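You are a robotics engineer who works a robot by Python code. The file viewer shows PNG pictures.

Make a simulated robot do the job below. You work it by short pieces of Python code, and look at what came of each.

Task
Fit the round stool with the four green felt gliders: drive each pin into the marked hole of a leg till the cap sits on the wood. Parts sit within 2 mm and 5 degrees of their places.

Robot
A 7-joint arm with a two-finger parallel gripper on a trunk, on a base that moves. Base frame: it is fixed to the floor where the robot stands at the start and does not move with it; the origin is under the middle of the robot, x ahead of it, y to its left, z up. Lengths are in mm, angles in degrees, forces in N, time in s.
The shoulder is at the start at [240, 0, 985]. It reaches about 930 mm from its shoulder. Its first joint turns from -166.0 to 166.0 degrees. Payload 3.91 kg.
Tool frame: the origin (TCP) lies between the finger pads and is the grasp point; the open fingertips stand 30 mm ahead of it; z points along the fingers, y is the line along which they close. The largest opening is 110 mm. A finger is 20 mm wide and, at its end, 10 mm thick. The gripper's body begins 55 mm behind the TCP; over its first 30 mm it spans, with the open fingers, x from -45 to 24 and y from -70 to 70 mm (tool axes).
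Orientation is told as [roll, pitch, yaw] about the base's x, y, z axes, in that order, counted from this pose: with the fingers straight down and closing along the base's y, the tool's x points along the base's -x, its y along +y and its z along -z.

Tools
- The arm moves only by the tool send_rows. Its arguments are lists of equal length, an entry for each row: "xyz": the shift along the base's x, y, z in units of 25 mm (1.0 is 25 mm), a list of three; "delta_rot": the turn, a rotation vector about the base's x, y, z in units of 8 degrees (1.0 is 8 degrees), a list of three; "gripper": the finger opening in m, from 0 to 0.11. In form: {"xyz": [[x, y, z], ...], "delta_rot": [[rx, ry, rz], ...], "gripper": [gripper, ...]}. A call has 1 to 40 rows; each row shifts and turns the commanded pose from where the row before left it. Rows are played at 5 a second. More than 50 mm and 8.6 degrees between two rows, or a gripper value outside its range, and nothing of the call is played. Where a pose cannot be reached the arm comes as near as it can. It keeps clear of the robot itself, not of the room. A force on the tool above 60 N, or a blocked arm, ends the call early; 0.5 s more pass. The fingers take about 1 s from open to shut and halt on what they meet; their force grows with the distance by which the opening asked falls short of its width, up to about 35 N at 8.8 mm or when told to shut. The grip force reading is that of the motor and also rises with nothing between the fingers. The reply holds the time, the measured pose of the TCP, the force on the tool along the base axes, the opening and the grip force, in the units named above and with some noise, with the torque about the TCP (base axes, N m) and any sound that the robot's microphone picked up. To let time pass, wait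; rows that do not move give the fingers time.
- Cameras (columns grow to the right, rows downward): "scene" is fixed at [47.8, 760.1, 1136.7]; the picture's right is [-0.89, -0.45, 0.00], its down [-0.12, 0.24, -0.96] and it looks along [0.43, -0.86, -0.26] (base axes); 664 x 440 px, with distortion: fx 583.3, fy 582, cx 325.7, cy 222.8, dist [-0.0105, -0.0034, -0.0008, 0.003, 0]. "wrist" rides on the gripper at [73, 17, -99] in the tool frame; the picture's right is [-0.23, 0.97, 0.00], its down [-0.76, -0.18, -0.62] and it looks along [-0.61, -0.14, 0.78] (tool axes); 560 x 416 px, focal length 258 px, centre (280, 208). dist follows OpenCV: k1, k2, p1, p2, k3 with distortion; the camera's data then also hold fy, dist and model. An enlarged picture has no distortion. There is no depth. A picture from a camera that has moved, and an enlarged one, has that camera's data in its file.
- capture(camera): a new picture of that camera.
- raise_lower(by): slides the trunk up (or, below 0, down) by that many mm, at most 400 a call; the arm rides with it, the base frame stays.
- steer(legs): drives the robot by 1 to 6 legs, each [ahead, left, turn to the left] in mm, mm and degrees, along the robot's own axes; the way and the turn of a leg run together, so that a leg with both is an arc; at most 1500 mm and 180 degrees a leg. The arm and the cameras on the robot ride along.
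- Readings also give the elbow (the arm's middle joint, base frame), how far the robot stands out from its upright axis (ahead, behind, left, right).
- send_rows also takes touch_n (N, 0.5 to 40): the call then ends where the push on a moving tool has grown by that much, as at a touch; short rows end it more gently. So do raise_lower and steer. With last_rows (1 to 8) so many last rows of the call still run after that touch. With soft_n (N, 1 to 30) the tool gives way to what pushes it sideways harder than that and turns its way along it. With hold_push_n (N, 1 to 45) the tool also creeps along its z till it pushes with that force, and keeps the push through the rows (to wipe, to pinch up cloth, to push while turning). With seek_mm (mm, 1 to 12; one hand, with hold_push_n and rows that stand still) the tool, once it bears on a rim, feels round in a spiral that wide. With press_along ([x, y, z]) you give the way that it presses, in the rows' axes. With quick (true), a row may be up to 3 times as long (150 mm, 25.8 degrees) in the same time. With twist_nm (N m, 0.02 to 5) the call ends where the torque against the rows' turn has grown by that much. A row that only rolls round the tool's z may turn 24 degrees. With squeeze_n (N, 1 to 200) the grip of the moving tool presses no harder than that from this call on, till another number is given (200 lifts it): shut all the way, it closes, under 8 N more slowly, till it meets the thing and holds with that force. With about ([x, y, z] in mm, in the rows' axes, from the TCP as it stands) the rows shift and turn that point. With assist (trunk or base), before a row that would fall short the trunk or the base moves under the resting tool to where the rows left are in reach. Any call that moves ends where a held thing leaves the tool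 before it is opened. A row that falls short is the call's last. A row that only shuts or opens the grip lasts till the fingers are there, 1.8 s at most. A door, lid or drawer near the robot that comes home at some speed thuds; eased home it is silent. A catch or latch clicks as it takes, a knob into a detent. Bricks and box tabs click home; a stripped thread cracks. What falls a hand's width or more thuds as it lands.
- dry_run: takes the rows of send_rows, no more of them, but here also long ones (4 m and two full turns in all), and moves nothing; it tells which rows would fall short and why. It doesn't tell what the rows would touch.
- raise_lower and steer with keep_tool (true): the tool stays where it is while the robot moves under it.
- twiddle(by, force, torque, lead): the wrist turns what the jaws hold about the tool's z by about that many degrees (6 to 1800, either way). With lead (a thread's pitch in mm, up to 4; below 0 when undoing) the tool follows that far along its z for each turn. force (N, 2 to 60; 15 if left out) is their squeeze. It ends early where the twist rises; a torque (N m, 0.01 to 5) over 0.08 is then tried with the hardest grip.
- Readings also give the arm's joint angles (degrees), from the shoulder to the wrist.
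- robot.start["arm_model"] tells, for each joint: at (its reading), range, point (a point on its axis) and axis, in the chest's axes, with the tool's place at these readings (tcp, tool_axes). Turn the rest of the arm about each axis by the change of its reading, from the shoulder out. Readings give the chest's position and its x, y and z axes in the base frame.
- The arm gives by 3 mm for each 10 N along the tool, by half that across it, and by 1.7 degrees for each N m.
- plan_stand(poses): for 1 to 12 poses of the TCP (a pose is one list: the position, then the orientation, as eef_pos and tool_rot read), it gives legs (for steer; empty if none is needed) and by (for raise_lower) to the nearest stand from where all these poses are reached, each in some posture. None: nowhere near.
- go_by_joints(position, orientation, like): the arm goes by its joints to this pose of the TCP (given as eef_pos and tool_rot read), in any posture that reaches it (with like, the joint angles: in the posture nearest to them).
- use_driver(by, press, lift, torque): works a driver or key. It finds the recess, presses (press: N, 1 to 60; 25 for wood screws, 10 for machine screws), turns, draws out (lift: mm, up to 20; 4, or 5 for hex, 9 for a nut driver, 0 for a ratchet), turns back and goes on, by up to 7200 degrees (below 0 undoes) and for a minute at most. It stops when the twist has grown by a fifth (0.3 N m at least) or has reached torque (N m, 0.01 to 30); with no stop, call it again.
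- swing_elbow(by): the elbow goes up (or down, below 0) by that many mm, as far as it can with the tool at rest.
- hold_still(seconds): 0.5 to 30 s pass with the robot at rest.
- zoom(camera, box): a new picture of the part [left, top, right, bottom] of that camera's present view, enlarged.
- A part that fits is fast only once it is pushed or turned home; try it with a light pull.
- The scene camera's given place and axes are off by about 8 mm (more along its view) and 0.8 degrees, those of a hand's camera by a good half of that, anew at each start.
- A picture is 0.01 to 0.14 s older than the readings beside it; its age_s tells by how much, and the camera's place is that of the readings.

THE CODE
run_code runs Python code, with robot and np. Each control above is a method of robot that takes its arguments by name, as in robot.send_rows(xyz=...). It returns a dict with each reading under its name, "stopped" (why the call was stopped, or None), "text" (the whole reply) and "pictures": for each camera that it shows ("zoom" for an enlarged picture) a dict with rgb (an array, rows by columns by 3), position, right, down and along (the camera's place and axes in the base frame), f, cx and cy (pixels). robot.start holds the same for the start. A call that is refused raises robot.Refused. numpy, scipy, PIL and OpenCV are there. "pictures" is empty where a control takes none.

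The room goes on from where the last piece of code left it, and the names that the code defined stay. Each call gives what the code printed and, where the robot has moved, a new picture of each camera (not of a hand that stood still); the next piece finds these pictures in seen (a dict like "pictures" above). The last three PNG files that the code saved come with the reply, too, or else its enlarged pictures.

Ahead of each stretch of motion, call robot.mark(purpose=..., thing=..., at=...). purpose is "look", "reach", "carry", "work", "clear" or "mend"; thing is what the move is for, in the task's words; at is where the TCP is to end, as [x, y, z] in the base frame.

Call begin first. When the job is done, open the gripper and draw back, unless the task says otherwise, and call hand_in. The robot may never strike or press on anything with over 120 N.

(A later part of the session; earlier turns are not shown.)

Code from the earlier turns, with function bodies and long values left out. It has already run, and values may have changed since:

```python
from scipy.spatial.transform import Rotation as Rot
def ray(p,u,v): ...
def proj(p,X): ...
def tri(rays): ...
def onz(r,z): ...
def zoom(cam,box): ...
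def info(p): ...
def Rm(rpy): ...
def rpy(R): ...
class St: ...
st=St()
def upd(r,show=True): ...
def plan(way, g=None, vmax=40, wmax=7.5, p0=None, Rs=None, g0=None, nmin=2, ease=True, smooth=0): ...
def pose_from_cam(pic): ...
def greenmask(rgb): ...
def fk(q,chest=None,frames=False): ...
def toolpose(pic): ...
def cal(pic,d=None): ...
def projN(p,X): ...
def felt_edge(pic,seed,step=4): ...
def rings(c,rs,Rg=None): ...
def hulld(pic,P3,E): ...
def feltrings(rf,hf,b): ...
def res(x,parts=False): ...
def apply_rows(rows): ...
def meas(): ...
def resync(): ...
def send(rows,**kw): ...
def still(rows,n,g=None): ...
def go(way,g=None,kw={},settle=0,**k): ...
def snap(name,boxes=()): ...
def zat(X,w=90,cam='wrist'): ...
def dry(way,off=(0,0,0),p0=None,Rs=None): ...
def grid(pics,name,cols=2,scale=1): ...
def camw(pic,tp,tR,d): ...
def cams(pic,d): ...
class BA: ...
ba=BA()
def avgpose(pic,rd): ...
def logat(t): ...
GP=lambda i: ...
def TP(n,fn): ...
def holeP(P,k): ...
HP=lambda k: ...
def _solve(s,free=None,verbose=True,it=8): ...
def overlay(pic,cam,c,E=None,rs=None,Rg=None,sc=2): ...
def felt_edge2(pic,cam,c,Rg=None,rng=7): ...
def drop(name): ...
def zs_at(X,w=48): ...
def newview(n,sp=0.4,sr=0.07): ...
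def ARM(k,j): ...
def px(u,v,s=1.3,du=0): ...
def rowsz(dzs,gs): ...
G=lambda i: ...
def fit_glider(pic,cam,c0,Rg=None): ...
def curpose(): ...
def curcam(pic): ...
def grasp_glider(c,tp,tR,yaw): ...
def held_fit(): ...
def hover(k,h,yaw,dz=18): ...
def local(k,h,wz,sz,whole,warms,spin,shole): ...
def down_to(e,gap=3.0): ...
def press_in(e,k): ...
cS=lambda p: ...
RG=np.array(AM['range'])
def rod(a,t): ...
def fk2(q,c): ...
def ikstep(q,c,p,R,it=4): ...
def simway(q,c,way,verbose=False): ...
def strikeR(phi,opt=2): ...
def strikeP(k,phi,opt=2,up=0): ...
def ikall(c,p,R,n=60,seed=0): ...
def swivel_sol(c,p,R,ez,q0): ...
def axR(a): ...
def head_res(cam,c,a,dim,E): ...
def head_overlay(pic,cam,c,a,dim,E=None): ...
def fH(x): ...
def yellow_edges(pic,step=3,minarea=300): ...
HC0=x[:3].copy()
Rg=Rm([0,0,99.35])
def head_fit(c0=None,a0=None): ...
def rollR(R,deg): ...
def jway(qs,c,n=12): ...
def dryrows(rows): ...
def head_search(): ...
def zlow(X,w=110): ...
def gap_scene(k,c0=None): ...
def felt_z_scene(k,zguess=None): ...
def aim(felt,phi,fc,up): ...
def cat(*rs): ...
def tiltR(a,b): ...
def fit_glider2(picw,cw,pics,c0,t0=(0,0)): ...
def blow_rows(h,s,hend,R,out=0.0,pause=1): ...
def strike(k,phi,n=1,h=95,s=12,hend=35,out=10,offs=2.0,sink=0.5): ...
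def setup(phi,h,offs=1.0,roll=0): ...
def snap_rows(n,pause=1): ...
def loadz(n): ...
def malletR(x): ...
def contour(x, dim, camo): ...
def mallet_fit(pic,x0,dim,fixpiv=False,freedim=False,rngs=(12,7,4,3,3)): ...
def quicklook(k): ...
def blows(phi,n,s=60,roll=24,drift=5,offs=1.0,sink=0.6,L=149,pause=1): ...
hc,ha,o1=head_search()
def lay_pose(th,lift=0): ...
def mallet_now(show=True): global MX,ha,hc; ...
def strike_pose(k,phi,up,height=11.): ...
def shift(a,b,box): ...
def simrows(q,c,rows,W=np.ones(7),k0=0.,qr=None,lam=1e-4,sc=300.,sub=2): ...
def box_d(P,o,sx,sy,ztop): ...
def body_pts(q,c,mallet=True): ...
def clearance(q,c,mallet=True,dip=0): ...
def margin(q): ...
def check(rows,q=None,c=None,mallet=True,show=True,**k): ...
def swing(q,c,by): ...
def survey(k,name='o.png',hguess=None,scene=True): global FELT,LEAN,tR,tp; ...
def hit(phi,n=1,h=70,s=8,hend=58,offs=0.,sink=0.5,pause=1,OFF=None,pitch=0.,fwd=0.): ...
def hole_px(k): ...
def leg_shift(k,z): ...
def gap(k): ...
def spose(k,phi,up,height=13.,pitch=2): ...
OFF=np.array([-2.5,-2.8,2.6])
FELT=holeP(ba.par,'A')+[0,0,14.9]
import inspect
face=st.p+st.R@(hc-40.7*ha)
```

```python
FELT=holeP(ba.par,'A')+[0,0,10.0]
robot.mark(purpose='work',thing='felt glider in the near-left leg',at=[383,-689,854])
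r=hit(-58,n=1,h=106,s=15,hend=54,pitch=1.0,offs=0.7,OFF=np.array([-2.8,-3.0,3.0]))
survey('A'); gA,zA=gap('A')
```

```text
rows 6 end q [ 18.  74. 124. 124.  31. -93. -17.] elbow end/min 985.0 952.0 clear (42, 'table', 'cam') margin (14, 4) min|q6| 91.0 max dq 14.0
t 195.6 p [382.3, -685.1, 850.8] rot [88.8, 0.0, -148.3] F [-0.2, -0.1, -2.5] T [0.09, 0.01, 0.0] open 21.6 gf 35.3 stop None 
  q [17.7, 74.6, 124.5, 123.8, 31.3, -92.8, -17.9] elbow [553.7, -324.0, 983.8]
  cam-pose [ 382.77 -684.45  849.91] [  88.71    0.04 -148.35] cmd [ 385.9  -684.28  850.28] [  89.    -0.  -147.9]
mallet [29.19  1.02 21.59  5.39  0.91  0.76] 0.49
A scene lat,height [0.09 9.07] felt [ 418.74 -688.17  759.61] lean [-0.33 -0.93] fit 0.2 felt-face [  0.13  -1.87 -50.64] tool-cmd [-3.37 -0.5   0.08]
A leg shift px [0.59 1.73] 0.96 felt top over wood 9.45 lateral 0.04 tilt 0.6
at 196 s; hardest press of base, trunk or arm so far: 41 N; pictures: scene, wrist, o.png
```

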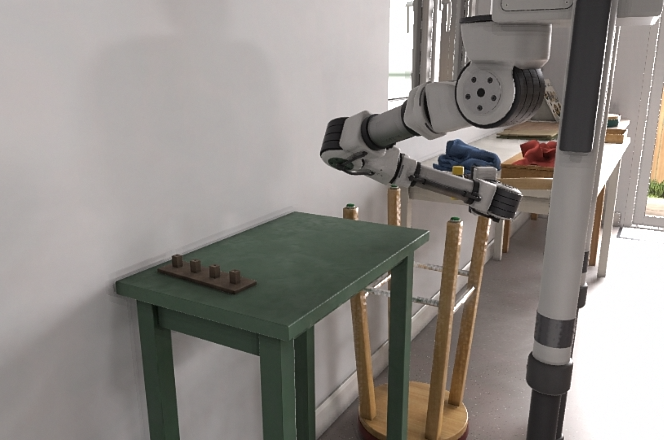

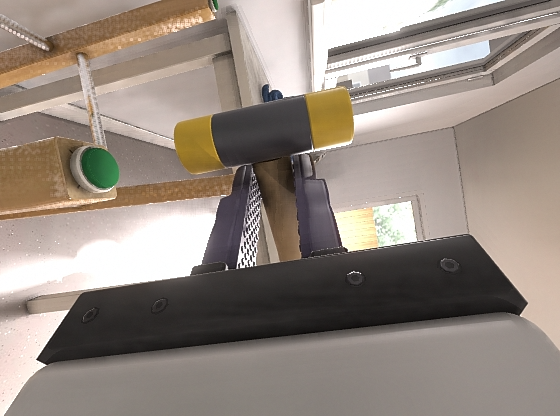

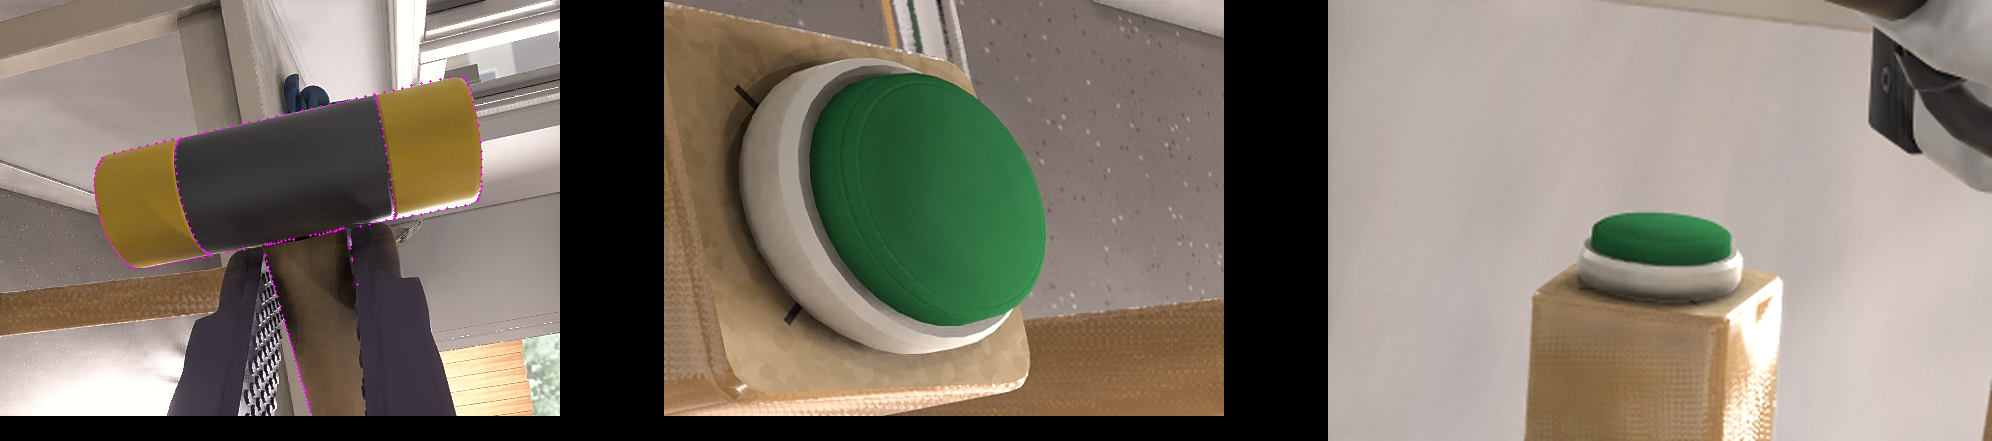

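```python
print(RG)
q0=np.array(st.last['joint angles']); c0=np.array(st.last['chest position']); print(q0,c0,HC0,rpy(Rg))
pT=HC0-Rg@np.array([hc[0],hc[1],hc[2]]); print('pT',pT)
for yaw in (99.35,110,120,90,80):
  Rt=Rm([0,0,yaw]); p_=HC0-Rt@hc+[0,0,60]
  for seed in ([-30,90,100,125,-90,-85,-150],[-30,90,100,125,90,85,30]):
    for ez in (950,1020,1100,1180,1250):
        q,ps=swivel_sol(c0,p_,Rt,ez,seed)
        print(yaw,ez,q.round(),'err',round(np.linalg.norm(fk2(q,c0)[0]-p_),1),'elb',ps[3].round(),margin(q),clearance(q,c0))
```

```text
[[-164.  164.]
 [ -66.  124.]
 [-147.  147.]
 [   2.  147.]
 [-164.  164.]
 [-115.  115.]
 [-172.  172.]]
[ 17.7  74.6 124.5 123.8  31.3 -92.8 -17.9] [ 138.9 -193.1 1098.4] [ 619.24 -408.26  772.01] [ 0.    0.   99.35]
pT [ 615.5 -379.3  793.6]
99.35 950 [ -33.   65.   81.  120.  -71. -109. -181.] err 0.0 elb [533. -44. 950.] (-9, 7) (62, 'table', 'tail')
99.35 1020 [ -34.   77.   89.  120.  -79.  -97. -184.] err 0.0 elb [ 550.  -26. 1020.] (-12, 7) (62, 'table', 'tail')
99.35 1100 [ -33.   91.   97.  120.  -87.  -84. -186.] err 0.0 elb [ 559.  -24. 1100.] (-14, 7) (62, 'table', 'tail')
99.35 1180 [ -31.  105.  105.  120.  -96.  -70. -186.] err 0.0 elb [ 558.  -43. 1180.] (-14, 7) (62, 'table', 'tail')
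99.35 1250 [ -26.  117.  115.  120. -105.  -56. -183.] err 0.0 elb [ 547.  -80. 1250.] (-11, 7) (62, 'table', 'tail')
99.35 950 [-33.  65.  81. 120. 109. 109.  -1.] err 0.0 elb [533. -44. 950.] (6, 6) (62, 'table', 'tail')
99.35 1020 [-34.  77.  89. 120. 101.  97.  -4.] err 0.0 elb [ 550.  -26. 1020.] (18, 6) (62, 'table', 'tail')
99.35 1100 [-33.  91.  97. 120.  93.  84.  -6.] err 0.0 elb [ 559.  -24. 1100.] (23, 4) (62, 'table', 'tail')
99.35 1180 [-31. 105. 105. 120.  84.  70.  -6.] err 0.0 elb [ 558.  -43. 1180.] (19, 2) (62, 'table', 'tail')
99.35 1250 [-26. 117. 115. 120.  75.  56.  -3.] err 0.0 elb [ 547.  -80. 1250.] (7, 2) (62, 'table', 'tail')
110 950 [ -33.   65.   82.  121.  -72. -109. -193.] err 0.0 elb [533. -44. 950.] (-21, 7) (62, 'table', 'tail')
110 1020 [ -34.   77.   89.  121.  -79.  -97. -196.] err 0.0 elb [ 550.  -26. 1020.] (-24, 7) (62, 'table', 'tail')
110 1100 [ -33.   91.   97.  121.  -87.  -84. -197.] err 0.0 elb [ 559.  -25. 1100.] (-25, 7) (62, 'table', 'tail')
110 1180 [ -31.  105.  105.  121.  -95.  -70. -197.] err 0.0 elb [ 558.  -44. 1180.] (-25, 7) (62, 'table', 'tail')
110 1250 [ -26.  117.  115.  121. -104.  -57. -195.] err 0.0 elb [ 547.  -80. 1250.] (-23, 7) (62, 'table', 'tail')
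110 950 [-33.  65.  82. 121. 108. 109. -13.] err 0.0 elb [533. -44. 950.] (6, 6) (62, 'table', 'tail')
110 1020 [-34.  77.  89. 121. 101.  97. -16.] err 0.0 elb [ 550.  -26. 1020.] (18, 6) (62, 'table', 'tail')
110 1100 [-33.  91.  97. 121.  93.  84. -17.] err 0.0 elb [ 559.  -25. 1100.] (22, 4) (62, 'table', 'tail')
110 1180 [-31. 105. 105. 121.  85.  70. -17.] err 0.0 elb [ 558.  -44. 1180.] (19, 2) (62, 'table', 'tail')
110 1250 [-26. 117. 115. 121.  76.  57. -15.] err 0.0 elb [ 547.  -80. 1250.] (7, 2) (62, 'table', 'tail')
120 950 [ -33.   65.   82.  121.  -72. -109. -204.] err 0.0 elb [534. -45. 950.] (-32, 7) (62, 'table', 'tail')
120 1020 [ -34.   77.   89.  121.  -80.  -97. -207.] err 0.0 elb [ 551.  -27. 1020.] (-35, 7) (62, 'table', 'tail')
120 1100 [ -33.   91.   97.  121.  -87.  -84. -208.] err 0.0 elb [ 560.  -26. 1100.] (-36, 7) (62, 'table', 'tail')
120 1180 [ -30.  105.  105.  121.  -95.  -70. -208.] err 0.0 elb [ 559.  -45. 1180.] (-36, 7) (62, 'table', 'tail')
120 1250 [ -26.  117.  114.  121. -104.  -57. -206.] err 0.0 elb [ 548.  -81. 1250.] (-34, 7) (62, 'table', 'tail')
120 950 [-33.  65.  82. 121. 108. 109. -24.] err 0.0 elb [534. -45. 950.] (6, 6) (62, 'table', 'tail')
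120 1020 [-34.  77.  89. 121. 100.  97. -27.] err 0.0 elb [ 551.  -27. 1020.] (18, 6) (62, 'table', 'tail')
120 1100 [-33.  91.  97. 121.  93.  84. -28.] err 0.0 elb [ 560.  -26. 1100.] (22, 4) (62, 'table', 'tail')
120 1180 [-30. 105. 105. 121.  85.  70. -28.] err 0.0 elb [ 559.  -45. 1180.] (19, 2) (62, 'table', 'tail')
120 1250 [-26. 117. 114. 121.  76.  57. -26.] err 0.0 elb [ 548.  -81. 1250.] (7, 2) (62, 'table', 'tail')
90 950 [ -33.   65.   81.  119.  -71. -109. -171.] err 0.0 elb [534. -45. 950.] (1, 7) (62, 'table', 'tail')
90 1020 [ -34.   77.   89.  119.  -79.  -97. -174.] err 0.0 elb [ 550.  -26. 1020.] (-2, 7) (62, 'table', 'tail')
90 1100 [ -33.   91.   97.  119.  -88.  -84. -176.] err 0.0 elb [ 559.  -25. 1100.] (-4, 7) (62, 'table', 'tail')
90 1180 [ -31.  105.  105.  119.  -96.  -70. -175.] err 0.0 elb [ 558.  -44. 1180.] (-3, 7) (62, 'table', 'tail')
90 1250 [ -26.  117.  115.  119. -105.  -56. -173.] err 0.0 elb [ 548.  -81. 1250.] (-1, 7) (62, 'table', 'tail')
90 950 [-33.  65.  81. 119. 109. 109.   9.] err 0.0 elb [534. -45. 950.] (6, 6) (62, 'table', 'tail')
90 1020 [-34.  77.  89. 119. 101.  97.   6.] err 0.0 elb [ 550.  -26. 1020.] (18, 6) (62, 'table', 'tail')
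90 1100 [-33.  91.  97. 119.  92.  84.   4.] err 0.0 elb [ 559.  -25. 1100.] (24, 4) (62, 'table', 'tail')
90 1180 [-31. 105. 105. 119.  84.  70.   5.] err 0.0 elb [ 558.  -44. 1180.] (19, 2) (62, 'table', 'tail')
90 1250 [-26. 117. 115. 119.  75.  56.   7.] err 0.0 elb [ 548.  -81. 1250.] (7, 2) (62, 'table', 'tail')
80 950 [ -32.   65.   81.  118.  -71. -109. -160.] err 0.0 elb [535. -47. 950.] (6, 6) (62, 'table', 'tail')
80 1020 [ -34.   77.   89.  118.  -79.  -97. -164.] err 0.0 elb [ 551.  -28. 1020.] (8, 7) (62, 'table', 'tail')
80 1100 [ -33.   91.   97.  118.  -88.  -84. -165.] err 0.0 elb [ 560.  -26. 1100.] (7, 7) (62, 'table', 'tail')
80 1180 [ -30.  105.  106.  118.  -96.  -70. -165.] err 0.0 elb [ 559.  -45. 1180.] (7, 7) (62, 'table', 'tail')
80 1250 [ -25.  117.  116.  118. -106.  -56. -162.] err 0.0 elb [ 548.  -83. 1250.] (7, 2) (62, 'table', 'tail')
80 950 [-32.  65.  81. 118. 109. 109.  20.] err 0.0 elb [535. -47. 950.] (6, 6) (62, 'table', 'tail')
80 1020 [-34.  77.  89. 118. 101.  97.  16.] err 0.0 elb [ 551.  -28. 1020.] (18, 6) (62, 'table', 'tail')
80 1100 [-33.  91.  97. 118.  92.  84.  15.] err 0.0 elb [ 560.  -26. 1100.] (25, 4) (62, 'table', 'tail')
80 1180 [-30. 105. 106. 118.  84.  70.  15.] err 0.0 elb [ 559.  -46. 1180.] (19, 2) (62, 'table', 'tail')
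80 1250 [-25. 117. 116. 118.  74.  56.  18.] err 0.0 elb [ 548.  -83. 1250.] (7, 2) (62, 'table', 'tail')
at 196 s; hardest press of base, trunk or arm so far: 41 N; pictures: none, as the robot has not moved
```

```python
import time
q0=np.array(st.last['joint angles']); c0=np.array(st.last['chest position'])
Rt=Rg; pUp=HC0-Rt@hc+[0,0,70]
qT,_=swivel_sol(c0,pUp,Rt,1080,[-30,90,100,125,90,85,0]); print(qT)
pf,Rf,_,_=fk2(q0,c0); print('fk vs measured',pf-st.p, np.degrees(Rot.from_matrix(Rf@st.R.T).as_rotvec()))
def trial(qs,sm=20):
    way=jway(qs,c0,6); way[-1]=(pUp,Rt)
    rows=plan(way,p0=st.cp,Rs=st.cR,vmax=40,wmax=7.5,smooth=sm)
    o,cl,mg=check(rows,show=False); return rows,o,cl,mg
rows,o,cl,mg=trial([q0,qT]); print(len(o),o[-1].round(),o[:,9].min(),cl,mg)
np.set_printoptions(linewidth=200); print(o[::2].round())
```

```text
[-33.78  87.38  93.18 119.98  93.85  88.57  -5.68]
fk vs measured [-2.31 -0.42  0.83] [-0.13 -0.03 -0.04]
24 [  13.  124.  147.  122.  164.  -46. -142.  542. -283. 1275.] 991.5051570641922 (37, 'table', 'hand') (0, 2)
[[  18.   76.  125.  124.   32.  -91.  -18.  559. -324.  992.]
 [  17.   83.  125.  124.   35.  -79.  -22.  570. -322. 1032.]
 [  15.   90.  126.  124.   42.  -65.  -27.  579. -315. 1080.]
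 [  13.   98.  127.  123.   52.  -54.  -32.  583. -302. 1126.]
 [  11.  105.  128.  123.   63.  -43.  -38.  582. -285. 1168.]
 [   9.  111.  130.  122.   78.  -35.  -47.  575. -271. 1207.]
 [   8.  119.  134.  122.   94.  -29.  -58.  559. -262. 1252.]
 [  10.  124.  141.  122.  109.  -27.  -70.  544. -270. 1277.]
 [  11.  124.  147.  123.  129.  -24.  -85.  545. -271. 1275.]
 [  10.  124.  147.  124.  154.  -23. -106.  546. -267. 1275.]
 [  11.  124.  147.  126.  164.  -29. -127.  545. -271. 1275.]
 [  13.  124.  147.  124.  164.  -43. -140.  542. -281. 1275.]]
at 196 s; hardest press of base, trunk or arm so far: 41 N; pictures: none, as the robot has not moved
```

```python
def trial2(way,q,c,p0,R0,sm=20):
    rows=plan(way,p0=p0,Rs=R0,vmax=40,wmax=7.5,smooth=sm)
    o,cl,mg=check(rows,q=q,c=c,show=False); t,R_,_,_=fk2(o[-1,:7],c)
    return rows,o,cl,mg,np.linalg.norm(t-way[-1][0]),np.degrees(Rot.from_matrix(R_@way[-1][1].T).magnitude())
def slerpR(Ra,Rb,t): return Rot.from_rotvec(Rot.from_matrix(Rb@Ra.T).as_rotvec()*t).as_matrix()@Ra
print(np.degrees(Rot.from_matrix(Rg@st.R.T).magnitude()))
for yaw in (99.35,90,80):
  Rt=Rm([0,0,yaw]); pUp=HC0-Rt@hc+[0,0,70]
  for dy in (0,-100,-200,-300):
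    c=c0+[0,dy,0]; q=q0
    if dy:
        # keep_tool slide
        rows=dict(xyz=[[0,-dy/25/10,0]]*10,delta_rot=[[0,0,0]]*10,gripper=[0]*10); q=simrows(q0,c0,rows)[-1,:7]
    p0,R0,_,_=fk2(q,c)
    for up in (60,):
        pm=(p0+pUp)/2+[0,0,up]
        rows,o,cl,mg,ep,er=trial2([(pm,slerpR(R0,Rt,0.5)),(pUp,Rt)],q,c,p0,R0)
        print(yaw,dy,len(o),o[-1].round(),o[:,9].min().round(),cl,mg,round(ep,1),round(er,1))
```

```text
133.03218843491751
99.35 0 20 [ -23.  124.  120.  120.   68.   50.    1.  535. -103. 1285.] 995.0 (32, 'table', 'tail') (0, 2) 3.2 0.5
99.35 -100 20 [ -42.  121.  113.  126.   75.   55.    8.  495. -103. 1269.] 1008.0 (39, 'table', 'tail') (-4, 4) 0.0 0.0
99.35 -200 21 [ -18.  124.  147.  129.  164.  -44. -114.  545. -316. 1275.] 1025.0 (48, 'table', 'hand') (-4, 4) 271.4 58.9
99.35 -300 22 [ -32.  124.  147.  126.  164.  -44.  -98.  517. -344. 1275.] 1046.0 (3, 'table', 'tail') (-4, 4) 272.8 56.8
90 0 16 [  -7.   27.   88.   87.   94. -115.   15.  404. -207.  777.] 777.0 (-46, 'table', 'fore') (0, 6) 5.2 1.5
90 -100 16 [ -39.   31.  115.  101.   91. -115.   13.  394. -211.  782.] 782.0 (-46, 'table', 'fore') (0, 6) 1.8 0.5
90 -200 16 [ -58.   41.  130.  111.   86. -115.    7.  377. -221.  812.] 812.0 (-46, 'table', 'fore') (-4, 4) 1.5 0.4
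90 -300 15 [ -70.   53.  138.  116.   79. -115.   -3.  356. -244.  863.] 863.0 (-46, 'table', 'fore') (-4, 4) 1.2 0.3
80 0 15 [ -16.   32.  103.   94.   87. -115.   12.  427. -176.  790.] 790.0 (-55, 'table', 'fore') (0, 6) 3.0 0.8
80 -100 15 [ -41.   39.  124.  107.   86. -115.    9.  417. -179.  805.] 805.0 (-55, 'table', 'fore') (0, 6) 1.9 0.5
80 -200 15 [ -57.   49.  136.  115.   82. -115.    1.  398. -192.  843.] 843.0 (-55, 'table', 'fore') (-4, 4) 1.4 0.4
80 -300 13 [ -67.   61.  144.  119.   76. -115.  -11.  375. -222.  901.] 901.0 (-55, 'table', 'fore') (-4, 4) 1.1 0.3
at 196 s; hardest press of base, trunk or arm so far: 41 N; pictures: none, as the robot has not moved
```

```python
Rt=Rg; pUp=HC0-Rt@hc+[0,0,60]; p0,R0=st.cp.copy(),st.cR.copy()
rng=np.random.default_rng(1)
def mkway(x):
    w=[]
    for i,t in enumerate((0.33,0.66)):
        w.append((p0+(pUp-p0)*t+x[6*i:6*i+3]*50+[0,0,60], Rot.from_rotvec(np.radians(x[6*i+3:6*i+6]*12)).as_matrix()@slerpR(R0,Rt,t)))
    return w+[(pUp,Rt)]
def cost(x,full=False):
    rows=plan(mkway(x),p0=p0,Rs=R0,vmax=40,wmax=7.5,smooth=60)
    o=simrows(q0,c0,rows,sub=2); t,R_,_,_=fk2(o[-1,:7],c0)
    cl=min(clearance(r_[:7],c0,True)[0] for r_ in o[2::2]); mg=min(margin(r_[:7])[0] for r_ in o)
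    dq=np.abs(np.diff(np.vstack([q0,o[:,:7]]),axis=0))
    J=len(o)*1.0+max(0,50-cl)*1.0+max(0,14-mg)*2+max(0,980-o[:,9].min())*0.3+np.linalg.norm(t-pUp)*0.3+np.degrees(Rot.from_matrix(R_@Rt.T).magnitude())+dq.sum()*0.05+max(0,dq.max()-12)*1.5
    return (J,rows,o,cl,mg,dq.max()) if full else J
t0=time.time(); cost(np.zeros(12)); print(time.time()-t0)
pop=[(cost(x),x) for x in rng.normal(size=(150,12))*1.2]; pop.sort(key=lambda a:a[0]); print([round(p[0]) for p in pop[:10]],time.time()-t0)
```

```text
0.22437214851379395
[75, 75, 75, 76, 77, 78, 79, 79, 79, 81] 40.78696370124817
at 196 s; hardest press of base, trunk or arm so far: 41 N; pictures: none, as the robot has not moved
```

```python
t0=time.time()
for J,x in pop[:6]:
    J,rows,o,cl,mg,mdq=cost(x,True); print(round(J),len(o),o[-1].round(),o[:,9].min().round(),cl,mg,round(mdq),'min|q6|',np.abs(o[:,5]).min().round())
# simple evolution
el=pop[:6]
for gen in range(4):
    new=[]
    for k in range(36):
        x=el[rng.integers(min(len(el),6))][1]+rng.normal(size=12)*0.45; new.append((cost(x),x))
    el=sorted(el+new,key=lambda a:a[0])[:6]; print(gen,[round(e[0],1) for e in el],round(time.time()-t0))
```

```text
75 21 [ -22.  123.  120.  121.   70.   50.   -2.  538. -106. 1282.] 996.0 63 0 12 min|q6| 3.0
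75 22 [ -21.  124.  121.  121.   70.   50.   -1.  537. -109. 1285.] 993.0 67 0 10 min|q6| 5.0
75 21 [ -20.  124.  122.  121.   68.   48.   -1.  539. -113. 1284.] 998.0 53 0 13 min|q6| 0.0
76 20 [ -24.  121.  118.  121.   73.   53.   -3.  543.  -94. 1268.] 998.0 47 0 13 min|q6| 2.0
77 22 [ -21.  124.  121.  121.   70.   50.   -1.  537. -109. 1285.] 995.0 54 0 14 min|q6| 3.0
78 21 [ -21.  124.  122.  121.   69.   49.   -1.  538. -111. 1284.] 994.0 45 0 12 min|q6| 4.0
0 [np.float64(67.7), np.float64(73.4), np.float64(74.0), np.float64(74.4), np.float64(74.4), np.float64(74.6)] 11
1 [np.float64(65.1), np.float64(66.2), np.float64(67.7), np.float64(67.7), np.float64(72.6), np.float64(72.7)] 20
2 [np.float64(59.1), np.float64(65.1), np.float64(65.3), np.float64(65.7), np.float64(66.2), np.float64(66.9)] 30
3 [np.float64(59.1), np.float64(62.0), np.float64(65.1), np.float64(65.3), np.float64(65.7), np.float64(66.2)] 40
at 196 s; hardest press of base, trunk or arm so far: 41 N; pictures: none, as the robot has not moved
```

```python
t0=time.time()
for gen in range(8):
    new=[]
    for k in range(30):
        x=el[rng.integers(min(len(el),4))][1]+rng.normal(size=12)*0.35; new.append((cost(x),x))
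    el=sorted(el+new,key=lambda a:a[0])[:6]
print([round(float(e[0]),1) for e in el],round(time.time()-t0))
for J,x in el[:3]:
    J,rows,o,cl,mg,mdq=cost(x,True); print(round(J),len(o),o[-1].round(),o[:,9].min().round(),cl,mg,round(mdq),'min|q6|',np.abs(o[:,5]).min().round())
J,rows,o,cl,mg,mdq=cost(el[0][1],True); print(o.round())
for w in mkway(el[0][1]): print(w[0].round(),rpy(w[1]))
```

```text
[56.2, 56.6, 56.7, 56.8, 57.0, 57.3] 63
56 27 [ -29.  110.  109.  121.   81.   65.   -6.  555.  -58. 1210.] 995.0 60 14 13 min|q6| 1.0
57 25 [ -28.  111.  110.  121.   80.   63.   -6.  554.  -62. 1219.] 996.0 63 13 14 min|q6| 5.0
57 26 [ -29.  108.  108.  121.   82.   66.   -6.  556.  -54. 1202.] 995.0 62 16 14 min|q6| 4.0
[[  16.   77.  124.  124.   31.  -91.  -18.  562. -319.  995.]
 [  14.   80.  124.  125.   29.  -86.  -18.  573. -306. 1019.]
 [  10.   86.  123.  125.   27.  -79.  -18.  585. -287. 1054.]
 [   7.   91.  122.  124.   26.  -71.  -19.  593. -269. 1089.]
 [   5.   96.  121.  122.   26.  -63.  -20.  595. -252. 1120.]
 [   2.  101.  120.  119.   27.  -55.  -22.  595. -237. 1147.]
 [   0.  104.  118.  115.   29.  -47.  -25.  592. -225. 1168.]
 [  -2.  106.  117.  110.   33.  -37.  -28.  590. -214. 1182.]
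 [  -5.  106.  114.  106.   42.  -25.  -33.  590. -192. 1186.]
 [ -10.  104.  109.  105.   50.  -12.  -36.  591. -162. 1174.]
 [ -16.   99.  104.  106.   57.    1.  -36.  592. -130. 1147.]
 [ -20.   95.   99.  107.   58.   14.  -32.  589. -106. 1122.]
 [ -22.   93.   97.  107.   56.   25.  -28.  585.  -89. 1111.]
 [ -24.   92.   96.  107.   54.   34.  -24.  582.  -78. 1109.]
 [ -26.   93.   96.  107.   52.   42.  -21.  579.  -69. 1112.]
 [ -27.   94.   96.  107.   51.   49.  -18.  576.  -64. 1117.]
 [ -27.   95.   97.  106.   50.   56.  -15.  574.  -61. 1124.]
 [ -27.   96.   99.  106.   49.   62.  -13.  573.  -59. 1132.]
 [ -27.   98.  101.  106.   49.   68.  -11.  573.  -59. 1139.]
 [ -27.   99.  103.  107.   50.   73.   -9.  572.  -61. 1146.]
 [ -27.  101.  105.  108.   52.   76.   -7.  572.  -63. 1155.]
 [ -27.  103.  106.  110.   57.   76.   -5.  570.  -64. 1167.]
 [ -27.  105.  107.  112.   62.   74.   -4.  567.  -63. 1179.]
 [ -28.  106.  107.  115.   68.   71.   -4.  563.  -62. 1190.]
 [ -28.  108.  108.  118.   74.   68.   -5.  559.  -60. 1201.]
 [ -29.  109.  108.  120.   79.   66.   -5.  556.  -58. 1207.]
 [ -29.  110.  109.  121.   81.   65.   -6.  555.  -58. 1210.]]
[ 662. -734. 1023.] [ 16.35 -19.46 -23.44]
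[ 567. -394.  868.] [ 49.41  39.22 -88.33]
[ 616. -379.  854.] [ 88.82  32.09 -81.28]
at 196 s; hardest press of base, trunk or arm so far: 41 N; pictures: none, as the robot has not moved
```

```python
print(rpy(Rt),rpy(Rg),rpy(R0),p0, el[0][1].round(1))
print(Rt.round(2))
for w_ in mkway(el[0][1]): print(w_[0].round(),rpy(w_[1]))
for r_ in o[::3]:
    t,R_,_,_=fk2(r_[:7],c0); print(t.round(),rpy(R_))
```

```text
[ 88.82  32.09 -81.28] [ 88.82  32.09 -81.28] [0. 0. 0.] [ 385.9  -684.28  850.28] [ 4.  -3.   2.2 -1.7 -0.4  0.3  0.6  1.8 -0.9  2.3  1.8 -1.8]
[[ 0.16 -0.99  0.  ]
 [-0.99 -0.16  0.  ]
 [ 0.    0.   -1.  ]]
[ 662. -734. 1023.] [ 16.35 -19.46 -23.44]
[ 567. -394.  868.] [ 49.41  39.22 -88.33]
[ 616. -379.  854.] [ 88.82  32.09 -81.28]
[ 391. -687.  858.] [ 0.62 -0.79 -1.29]
[ 478. -703.  912.] [ 4.98 -7.5  -8.02]
[ 576. -720.  973.] [ 10.92 -14.36 -16.37]
[ 644. -699. 1006.] [ 23.1  -15.27 -32.31]
[ 624. -621.  971.] [ 35.02  -4.07 -49.13]
[ 603. -542.  935.] [ 43.26  10.   -63.41]
[ 581. -463.  899.] [ 48.16  25.61 -76.61]
[ 573. -395.  867.] [ 57.79  37.78 -85.98]
[ 600. -383.  857.] [ 81.43  34.31 -82.13]
at 196 s; hardest press of base, trunk or arm so far: 41 N; pictures: none, as the robot has not moved
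```

```python
Rs0=st.cR.copy(); ps0=st.cp.copy(); R0=np.diag([-1.,1,-1])
print(rpy(Rg),rpy(st.R),rpy(st.cR))
import types
mine={'R0','p0','q0','c0','Rt','el','rng','pop','cost','pUp','pT','qT','c','q','o','x','J','w','t','ps','pm','up','dy','k','pf','Rf','R_','seed','ez','new','gen','trial','rows','cl','mg','ep','er','r_','p_','yaw','f','face'}
for n_,f_ in list(globals().items()):
    if isinstance(f_,types.FunctionType) and n_ in ('fk2','body_pts','clearance','margin','send','upd','meas','apply_rows','curpose','curcam','gap','survey','mallet_now','mallet_fit','malletR','felt_z_scene','zat','zs_at','zoom','cS','leg_shift','hole_px','holeP','plan','go','dryrows','check','simrows','swivel_sol','box_d','felt_edge2','hulld','rings','ray'):
        import dis
        gl={i.argval for i in dis.get_instructions(f_) if i.opname=='LOAD_GLOBAL'}
        if gl&mine: print(n_,gl&mine)
def mkway(x):
    w=[]
    for i,t in enumerate((0.33,0.66)):
        w.append((ps0+(pUp-ps0)*t+x[6*i:6*i+3]*50+[0,0,60], Rot.from_rotvec(np.radians(x[6*i+3:6*i+6]*12)).as_matrix()@slerpR(Rs0,Rt,t)))
    return w+[(pUp,Rt)]
def cost(x,full=False):
    rows=plan(mkway(x),p0=ps0,Rs=Rs0,vmax=40,wmax=7.5,smooth=60)
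    o=simrows(q0,c0,rows,sub=2); t,R_,_,_=fk2(o[-1,:7],c0)
    cl=min(clearance(r_[:7],c0,True)[0] for r_ in o[2::2]); mg=min(margin(r_[:7])[0] for r_ in o)
    dq=np.abs(np.diff(np.vstack([q0,o[:,:7]]),axis=0))
    J=len(o)*1.0+max(0,50-cl)*1.0+max(0,14-mg)*2+max(0,980-o[:,9].min())*0.3+np.linalg.norm(t-pUp)*0.3+np.degrees(Rot.from_matrix(R_@Rt.T).magnitude())+dq.sum()*0.05+max(0,dq.max()-12)*1.5
    return (J,rows,o,cl,mg,dq.max()) if full else J
for w_ in mkway(el[0][1]): print(w_[0].round(),rpy(w_[1]))
for yaw in (90,80):
  Ry=Rm([0,0,yaw]); pU=HC0-Ry@hc+[0,0,70]
  for dy in (0,-100):
    c_=c0+[0,dy,0]; q_=q0
    if dy:
        rows=dict(xyz=[[0,-dy/25/10,0]]*10,delta_rot=[[0,0,0]]*10,gripper=[0]*10); q_=simrows(q0,c0,rows)[-1,:7]
    pa,Ra,_,_=fk2(q_,c_)
    rows,o,cl,mg,ep,er=trial2([((pa+pU)/2+[0,0,60],slerpR(Ra,Ry,0.5)),(pU,Ry)],q_,c_,pa,Ra)
    print(yaw,dy,len(o),o[-1].round(),o[:,9].min().round(),cl,mg,round(ep,1),round(er,1))
```

```text
[ 0.    0.   99.35] [  88.71    0.04 -148.35] [  89.    -0.  -147.9]
[ 662. -734. 1023.] [  85.98   25.04 -169.19]
[ 567. -394.  868.] [ 30.13 -12.89 112.45]
[ 616. -379.  854.] [ 0.    0.   99.35]
90 0 21 [ -22.  124.  120.  119.   68.   50.   11.  536. -104. 1285.] 995.0 (28, 'table', 'tail') (0, 2) 3.4 0.5
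90 -100 21 [ -41.  123.  116.  126.   73.   52.   19.  495. -114. 1280.] 1008.0 (30, 'table', 'tail') (-4, 4) 0.0 0.0
80 0 22 [ -24.  121.  117.  118.   70.   54.   20.  540.  -92. 1271.] 995.0 (21, 'table', 'tail') (0, 2) 0.0 0.0
80 -100 22 [  -2.  124.  147.  126.  164.  -44. -109.  554. -301. 1275.] 1008.0 (35, 'table', 'tail') (-4, 4) 272.8 56.7
at 196 s; hardest press of base, trunk or arm so far: 41 N; pictures: none, as the robot has not moved
```

```python
def cost2(x,full=False,qs=None,W=np.ones(7)):
    rows=plan(mkway(x),p0=ps0,Rs=Rs0,vmax=40,wmax=7.5,smooth=60)
    o=simrows(q0 if qs is None else qs,c0,rows,sub=2,W=W); t,R_,_,_=fk2(o[-1,:7],c0)
    cl=min(clearance(r_[:7],c0,True)[0] for r_ in o[2::2]); mg=min(margin(r_[:7])[0] for r_ in o)
    dq=np.abs(np.diff(np.vstack([q0,o[:,:7]]),axis=0)); L=np.linalg.norm(rows['xyz'],axis=1).sum()*25
    J=len(o)*1.0+L*0.04+max(0,55-cl)*1.0+max(0,7-mg)*2+max(0,980-o[:,9].min())*0.3+np.linalg.norm(t-pUp)*0.3+np.degrees(Rot.from_matrix(R_@Rt.T).magnitude())+dq.sum()*0.03+max(0,dq.max()-12)*1.5
    return (J,rows,o,cl,mg,dq.max(),L) if full else J
t0=time.time()
el2=sorted([(cost2(x),x) for _,x in pop[:25]]+[(cost2(x),x) for _,x in el[:2]],key=lambda a:a[0])[:6]
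while time.time()-t0<70:
    new=[]
    for k_ in range(24):
        x=el2[rng.integers(5)][1]+rng.normal(size=12)*0.35; new.append((cost2(x),x))
    el2=sorted(el2+new,key=lambda a:a[0])[:6]
for J,x in el2:
    J,rows,o,cl,mg,mdq,L=cost2(x,True); print(round(J,1),len(o),round(L),o[-1].round(),o[:,9].min().round(),cl,mg,round(mdq),'min|q6|',np.abs(o[:,5]).min().round())
```

```text
59.5 22 443 [ -26.  117.  114.  121.   76.   57.   -4.  548.  -80. 1248.] 994.0 66 7 14 min|q6| 2.0
59.6 23 446 [ -26.  117.  114.  121.   76.   57.   -4.  548.  -80. 1249.] 993.0 63 7 13 min|q6| 4.0
59.9 22 457 [ -26.  117.  115.  121.   76.   57.   -4.  547.  -81. 1250.] 994.0 66 7 14 min|q6| 4.0
60.2 22 449 [ -26.  116.  113.  121.   77.   59.   -5.  550.  -75. 1241.] 993.0 66 7 14 min|q6| 0.0
60.6 22 461 [ -26.  117.  114.  121.   76.   57.   -4.  548.  -80. 1249.] 994.0 69 7 14 min|q6| 3.0
60.8 22 461 [ -26.  117.  114.  121.   76.   58.   -4.  548.  -79. 1247.] 994.0 67 7 15 min|q6| 5.0
at 196 s; hardest press of base, trunk or arm so far: 41 N; pictures: none, as the robot has not moved
```

```python
for J,x in el2[:5]+el[:1]:
    res=[]
    for k_ in range(10):
        qs=q0+rng.normal(size=7)*0.8; W=np.exp(rng.normal(size=7)*0.2)
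        J_,rows,o,cl,mg,mdq,L=cost2(x,True,qs,W); res.append((o[-1,5].round(),o[:,9].min().round(),o[-1,9].round(),cl,mg))
    res=np.array(res); print('q6 end',res[:,0].min(),res[:,0].max(),'elb min',res[:,1].min(),'elb end',res[:,2].min(),res[:,2].max(),'cl',res[:,3].min(),'mg',res[:,4].min())
J,rows,o,cl,mg,mdq,L=cost2(el2[0][1],True); print(o.round())
for w_ in mkway(el2[0][1]): print(w_[0].round(),rpy(w_[1]))
print(dryrows(rows))
```

```text
q6 end -44.0 70.0 elb min 986.0 elb end 1178.0 1285.0 cl 51.0 mg 0.0
q6 end -48.0 62.0 elb min 986.0 elb end 1225.0 1284.0 cl 44.0 mg 0.0
q6 end 50.0 68.0 elb min 981.0 elb end 1187.0 1285.0 cl 52.0 mg 0.0
q6 end -40.0 70.0 elb min 991.0 elb end 1188.0 1275.0 cl 49.0 mg 0.0
q6 end -46.0 70.0 elb min 989.0 elb end 1185.0 1284.0 cl 53.0 mg 0.0
q6 end -45.0 68.0 elb min 988.0 elb end 1206.0 1284.0 cl 52.0 mg 0.0
[[  16.   76.  125.  125.   31.  -90.  -18.  562. -318.  994.]
 [  14.   80.  127.  128.   30.  -85.  -18.  573. -305. 1015.]
 [  11.   86.  128.  131.   29.  -77.  -19.  585. -286. 1050.]
 [   7.   92.  129.  133.   28.  -68.  -20.  593. -267. 1087.]
 [   4.   98.  129.  134.   29.  -58.  -22.  596. -248. 1124.]
 [   2.  103.  129.  135.   31.  -48.  -24.  594. -230. 1157.]
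 [  -2.  107.  128.  134.   34.  -37.  -27.  590. -212. 1183.]
 [  -5.  110.  126.  133.   39.  -26.  -30.  586. -191. 1199.]
 [  -9.  109.  122.  131.   44.  -13.  -32.  585. -167. 1200.]
 [ -14.  106.  116.  129.   49.    2.  -33.  586. -142. 1185.]
 [ -17.  103.  111.  126.   49.   15.  -30.  587. -123. 1167.]
 [ -19.  102.  107.  124.   48.   27.  -25.  585. -108. 1161.]
 [ -23.  102.  105.  124.   47.   37.  -20.  578.  -88. 1166.]
 [ -27.  104.  103.  124.   47.   44.  -14.  568.  -64. 1176.]
 [ -31.  105.  102.  124.   48.   50.   -9.  555.  -42. 1187.]
 [ -35.  107.  101.  124.   49.   55.   -3.  542.  -22. 1198.]
 [ -38.  109.  101.  124.   51.   59.    2.  529.   -8. 1210.]
 [ -39.  112.  102.  124.   56.   60.    5.  524.  -10. 1224.]
 [ -36.  114.  105.  123.   62.   60.    4.  529.  -27. 1236.]
 [ -31.  116.  110.  122.   69.   58.    0.  538.  -52. 1244.]
 [ -28.  117.  113.  121.   74.   58.   -3.  545.  -70. 1247.]
 [ -26.  117.  114.  121.   76.   57.   -4.  548.  -80. 1248.]]
[ 448. -581.  905.] [ 50.33   7.66 134.89]
[ 550. -369.  922.] [ 23.96   9.66 106.31]
[ 616. -379.  854.] [ 0.    0.   99.35]
every row is in reach
at 196 s; hardest press of base, trunk or arm so far: 41 N; pictures: scene, wrist
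```

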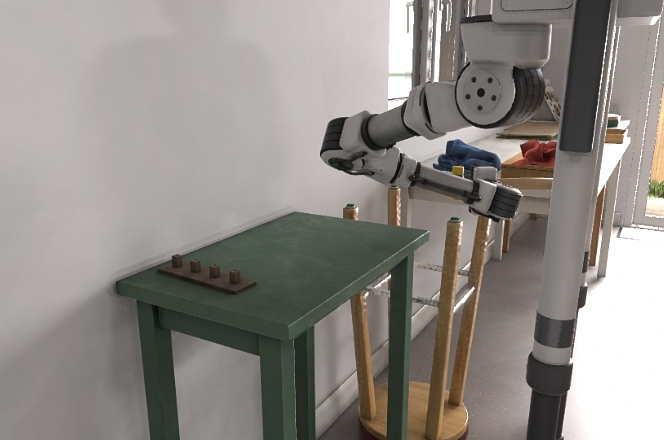

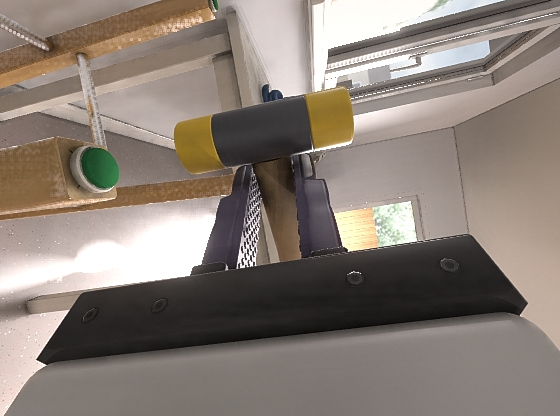

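```python
best=None
for J,x in el2[:5]:
    ok=0
    for k_ in range(16):
        qs=q0+rng.normal(size=7)*0.6; W=np.exp(rng.normal(size=7)*0.15)
        J_,rows,o,cl,mg,mdq,L=cost2(x,True,qs,W); ok+=(o[-1,5]>30)+0.3*(mg>2)
    print(round(J,1),ok)
    if best is None or ok>best[0]: best=(ok,x)
rows=plan(mkway(best[1]),p0=st.cp,Rs=st.cR,vmax=36,wmax=6.8,smooth=60)
o,cl,mg=check(rows); d_=dryrows(rows); print(d_)
assert cl[0]>40 and o[:,9].min()>950 and o[-1,5]>30 and 'every row' in d_
robot.mark(purpose='carry',thing='mallet',at=[615.5,-379.3,793.6])
r=send(rows); print(r['text'])
```

```text
59.5 18.600000000000005
59.6 19.900000000000002
59.9 19.900000000000006
60.2 18.900000000000002
60.6 19.600000000000005
rows 24 end q [-26. 117. 115. 121.  76.  57.  -4.] elbow end/min 1251.0 993.0 clear (63, 'A', 'hand') margin (7, 2) min|q6| 6.0 max dq 13.0
every row is in reach
t 201.3 p [612.8, -382.2, 854.9] rot [0.1, -0.2, 99.5] F [0.0, 0.2, -2.8] T [-0.02, 0.0, 0.02] open 21.6 gf 35.3 stop None 
  q [-29.1, 108.2, 107.5, 120.0, 81.9, 66.3, -5.8] elbow [555.1, -59.9, 1203.1]
  cam-pose [ 613.09 -383.41  854.99] [ 0.11 -0.1  99.51] cmd [ 615.5 -379.3  853.6] [ 0.    0.   99.35]
time: 201.3
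eef_pos: [612.8, -382.2, 854.9]
tool_rot: [0.1, -0.2, 99.5]
contact_force: [0.0, 0.2, -2.8]
torque: [-0.02, 0.0, 0.02]
opening: 21.6
gripper_force: 35.3
joint angles: [-29.1, 108.2, 107.5, 120.0, 81.9, 66.3, -5.8]
elbow: [555.1, -59.9, 1203.1]
joints allow a turn about the tool's z of: [170.0, -170.0]
trunk travel left (down, up): [-615.0, 67.0]
robot x, y, heading: [-0.5, -192.2, 0.2]
stands out: [673.0, 340.0, 340.0, 340.0]
chest position: [139.5, -192.9, 1100.1]
chest axes: [[1.0, 0.0014, -0.0002], [-0.0014, 1.0, 0.0], [0.0002, 0.0, 1.0]]
hardest press of base, trunk or arm so far: 41 N
stops so far: 1
at 201 s; hardest press of base, trunk or arm so far: 41 N; pictures: scene, wrist
```

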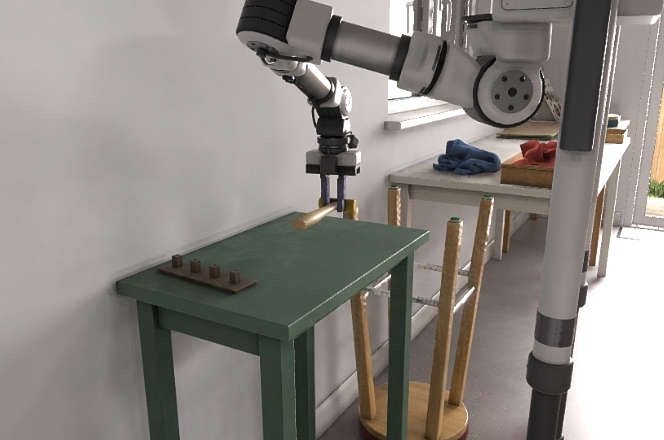

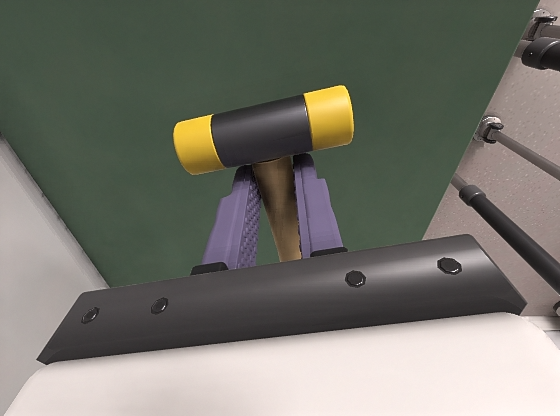

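```python
ims=[]
for k_ in 'ACD':
    try:
        g_,z_=gap(k_); ims.append(z_)
    except Exception as ex: print(k_,'failed',ex)
im=mallet_now(); tp,tR=curpose()
z=zoom('scene',[280,170,380,240]); cam=cS(z)
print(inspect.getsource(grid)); print([n for n in ('proj','project','prj') if n in globals()])
grid(ims+[z],'o.png',2,1.0)
print(type(z),tp,rpy(tR))
```

```text
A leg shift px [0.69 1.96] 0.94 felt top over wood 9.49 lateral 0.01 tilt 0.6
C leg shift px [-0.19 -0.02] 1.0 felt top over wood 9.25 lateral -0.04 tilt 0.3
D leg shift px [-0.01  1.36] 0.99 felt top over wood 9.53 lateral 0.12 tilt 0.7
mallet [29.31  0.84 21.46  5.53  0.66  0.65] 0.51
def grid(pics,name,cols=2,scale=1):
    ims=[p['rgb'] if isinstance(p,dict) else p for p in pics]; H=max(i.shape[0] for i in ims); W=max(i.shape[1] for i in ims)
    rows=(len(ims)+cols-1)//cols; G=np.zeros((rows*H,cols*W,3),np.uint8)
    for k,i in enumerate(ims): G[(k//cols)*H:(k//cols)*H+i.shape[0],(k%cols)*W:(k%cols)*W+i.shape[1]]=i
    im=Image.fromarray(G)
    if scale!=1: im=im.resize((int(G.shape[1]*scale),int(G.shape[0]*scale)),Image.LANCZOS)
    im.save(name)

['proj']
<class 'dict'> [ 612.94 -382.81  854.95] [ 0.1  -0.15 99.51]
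at 201 s; hardest press of base, trunk or arm so far: 41 N; pictures: o.png
```

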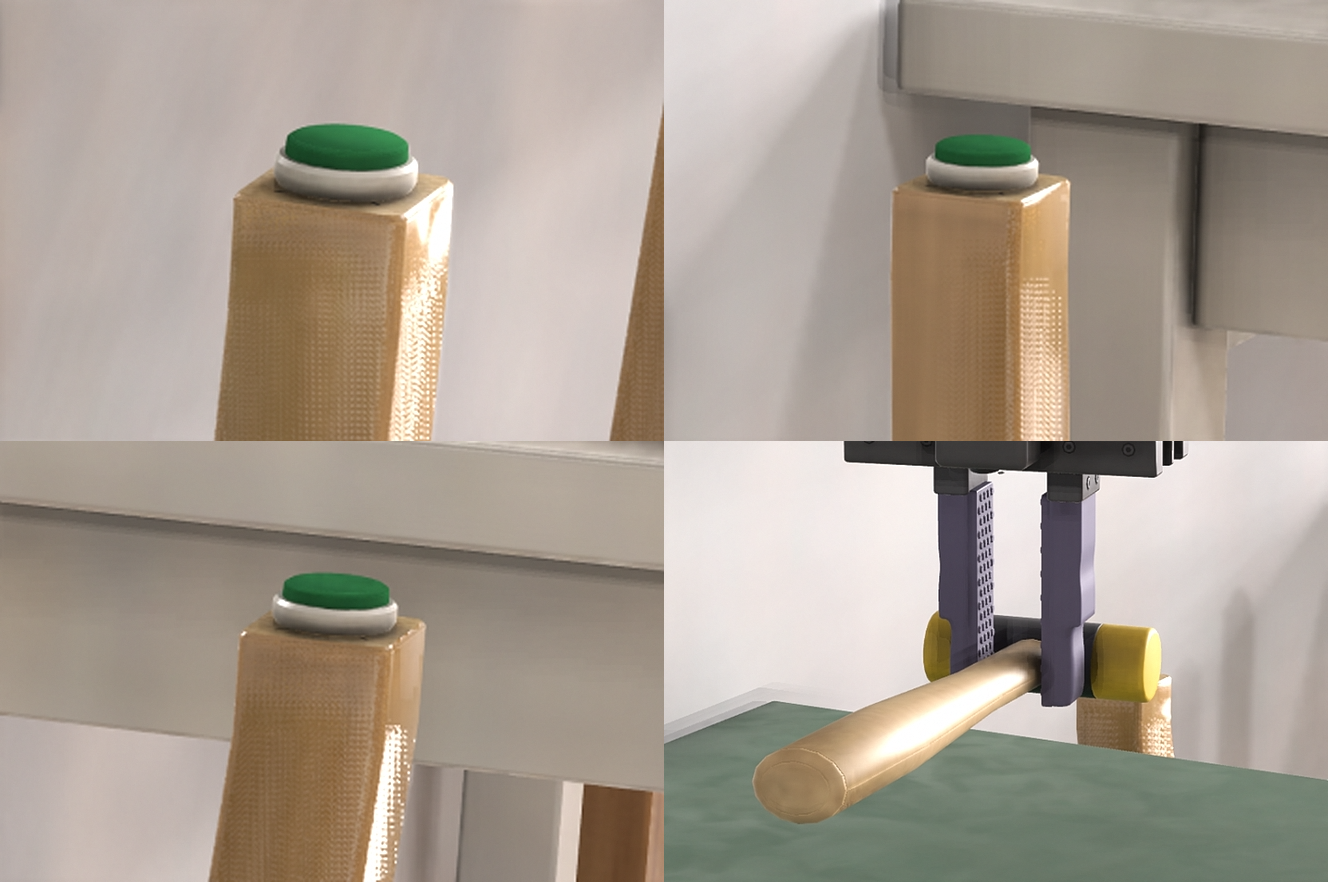

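```python
H_=tp+tR@hc
def hitplane(px,py):
    o_,d_=ray(cam,px,py); xt=tR[:,0]
    return o_,d_
o_,d_=ray(cam,135,343)
s_=np.linspace(700,1300,601); P_=o_+s_[:,None]*d_/np.linalg.norm(d_); i_=np.argmin(np.abs(np.linalg.norm(P_-H_,axis=1)-251)+1e3*(P_[:,1]<H_[1]))
print('head',H_,'tail',P_[i_],'in tool',tR.T@(P_[i_]-tp))
print('head proj',proj(cam,H_), 'tip', proj(cam,tp+tR@np.array([-10,-16,30])),proj(cam,tp+tR@np.array([-10,16,30])))
```

```text
head [ 616.91 -411.81  833.41] tail [ 577.99 -164.81  852.94] in tool [-220.77   -1.53    2.57]
head proj [378.51 216.63] tip [301.15 262.37] [389.15 268.5 ]
at 201 s; hardest press of base, trunk or arm so far: 41 N; pictures: none, as the robot has not moved
```

```python
Rl=Rg@Rot.from_euler('y',4.0,degrees=True).as_matrix(); off=tp-st.cp
pl=HC0-Rl@hc; print(pl,off,'tail z',(pl+Rl@np.array([-220.8,-1.5,2.6]))[2])
rows=plan([(pl-off+[0,0,6],Rl)],p0=st.cp,Rs=st.cR,vmax=22); o,cl,mg=check(rows,mallet=False)
robot.mark(purpose='carry',thing='mallet',at=pl.round(1).tolist())
r=send(rows)
r=send(rowsz([-2]*5,[0.0]*5),touch_n=2.5); print(r['stopped'])
z=zoom('scene',[280,200,380,270]); grid([z],'o.png',1,1.0)
```

```text
[ 615.07 -377.8   791.37] [-2.56 -3.51  1.34] tail z 773.3769191462608
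rows 5 end q [-30. 103. 114. 120.  91.  59.  -7.] elbow end/min 1165.0 1165.0 clear (92, 'table', 'hand') margin (16, 2) min|q6| 59.0 max dq 3.0
t 202.9 p [613.5, -376.8, 798.9] rot [-0.2, 3.4, 99.4] F [0.3, -0.2, -2.6] T [-0.04, -0.03, -0.01] open 21.6 gf 34.6 stop None 
  q [-29.7, 102.9, 113.8, 120.0, 90.9, 59.7, -7.3] elbow [564.4, -48.6, 1164.5]
  cam-pose [ 613.93 -377.25  797.51] [-0.19  3.48 99.43] cmd [ 617.63 -374.29  796.03] [ 0.    4.   99.35]
t 204.3 p [614.7, -377.3, 793.7] rot [-0.1, 3.4, 99.6] F [1.3, 0.1, -2.1] T [-0.01, 0.01, -0.03] open 21.6 gf 34.6 stop stopped in row 4: the force on the tool changed by as much as was asked; the commanded pose now lies on the row's line, as far along as the tool got 
  q [-29.5, 102.4, 114.4, 119.8, 91.6, 59.4, -7.5] elbow [564.2, -45.3, 1162.4]
  cam-pose [ 614.46 -376.23  792.31] [-0.09  3.45 99.51] cmd [ 614.46 -376.23  792.31] [-0.09  3.45 99.51]
stopped in row 4: the force on the tool changed by as much as was asked; the commanded pose now lies on the row's line, as far along as the tool got
at 204 s; hardest press of base, trunk or arm so far: 41 N; pictures: scene, wrist, o.png
```

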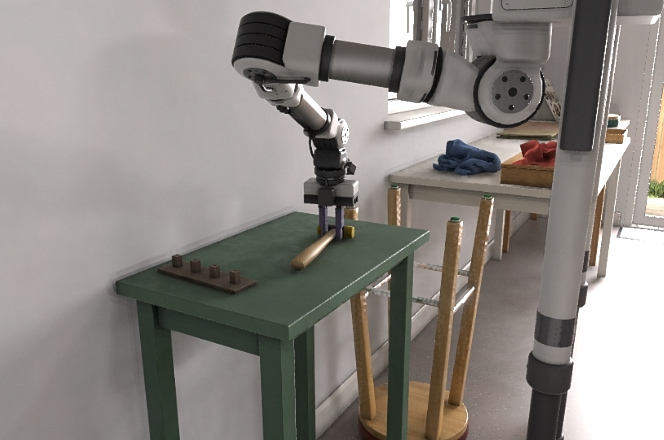

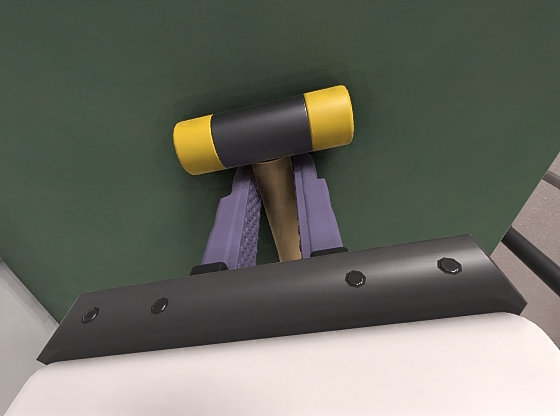

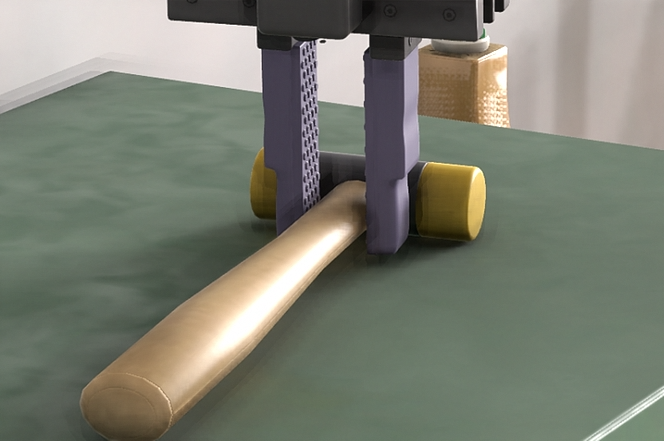

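```python
pe=st.p+[-30,20,130]
rows=cat(rowsz([0],[0.055]),plan([(st.p+[0,0,45],st.R),(pe,Rg)],g=0.055,p0=st.p,Rs=st.R,vmax=30,smooth=12))
o,cl,mg=check(rows,mallet=False); print(dryrows(rows)); assert mg[0]>2
robot.mark(purpose='clear',thing='mallet',at=pe.round(1).tolist())
r=send(rows)
for l in r['text'].split('\n'):
    if any(w in l for w in('sound','hear','leant','stopped','micro')): print(l)
ims=[]
for k_ in 'ABCD':
    try:
        g_,z_=gap(k_); ims.append(z_)
    except Exception as ex: print(k_,'failed',ex)
grid(ims,'o.png',2,1.0)
```

```text
rows 8 end q [-37. 115.  98. 127.  74.  69.  -4.] elbow end/min 1247.0 1163.0 clear (86, 'table', 'hand') margin (9, 2) min|q6| 59.0 max dq 4.0
every row is in reach
t 206.9 p [584.7, -356.3, 923.6] rot [0.2, 0.1, 99.2] F [-0.8, 0.6, 0.0] T [-0.01, -0.01, -0.01] open 54.4 gf 0.1 stop None 
  q [-38.6, 107.9, 94.2, 127.5, 77.9, 75.7, -5.9] elbow [532.1, -8.8, 1211.0]
  cam-pose [ 584.72 -355.92  922.64] [ 0.05  0.2  99.23] cmd [ 584.46 -356.23  922.31] [ 0.    0.   99.35]
A leg shift px [0.72 1.74] 0.95 felt top over wood 9.45 lateral 0.02 tilt 0.6
B leg shift px [1.11 0.44] 0.97 felt top over wood 9.35 lateral -0.19 tilt 0.2
C leg shift px [-0.18 -0.03] 1.0 felt top over wood 9.24 lateral -0.03 tilt 0.3
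D leg shift px [0.03 1.19] 0.99 felt top over wood 9.49 lateral 0.12 tilt 0.7
at 207 s; hardest press of base, trunk or arm so far: 41 N; pictures: scene, wrist, o.png
```

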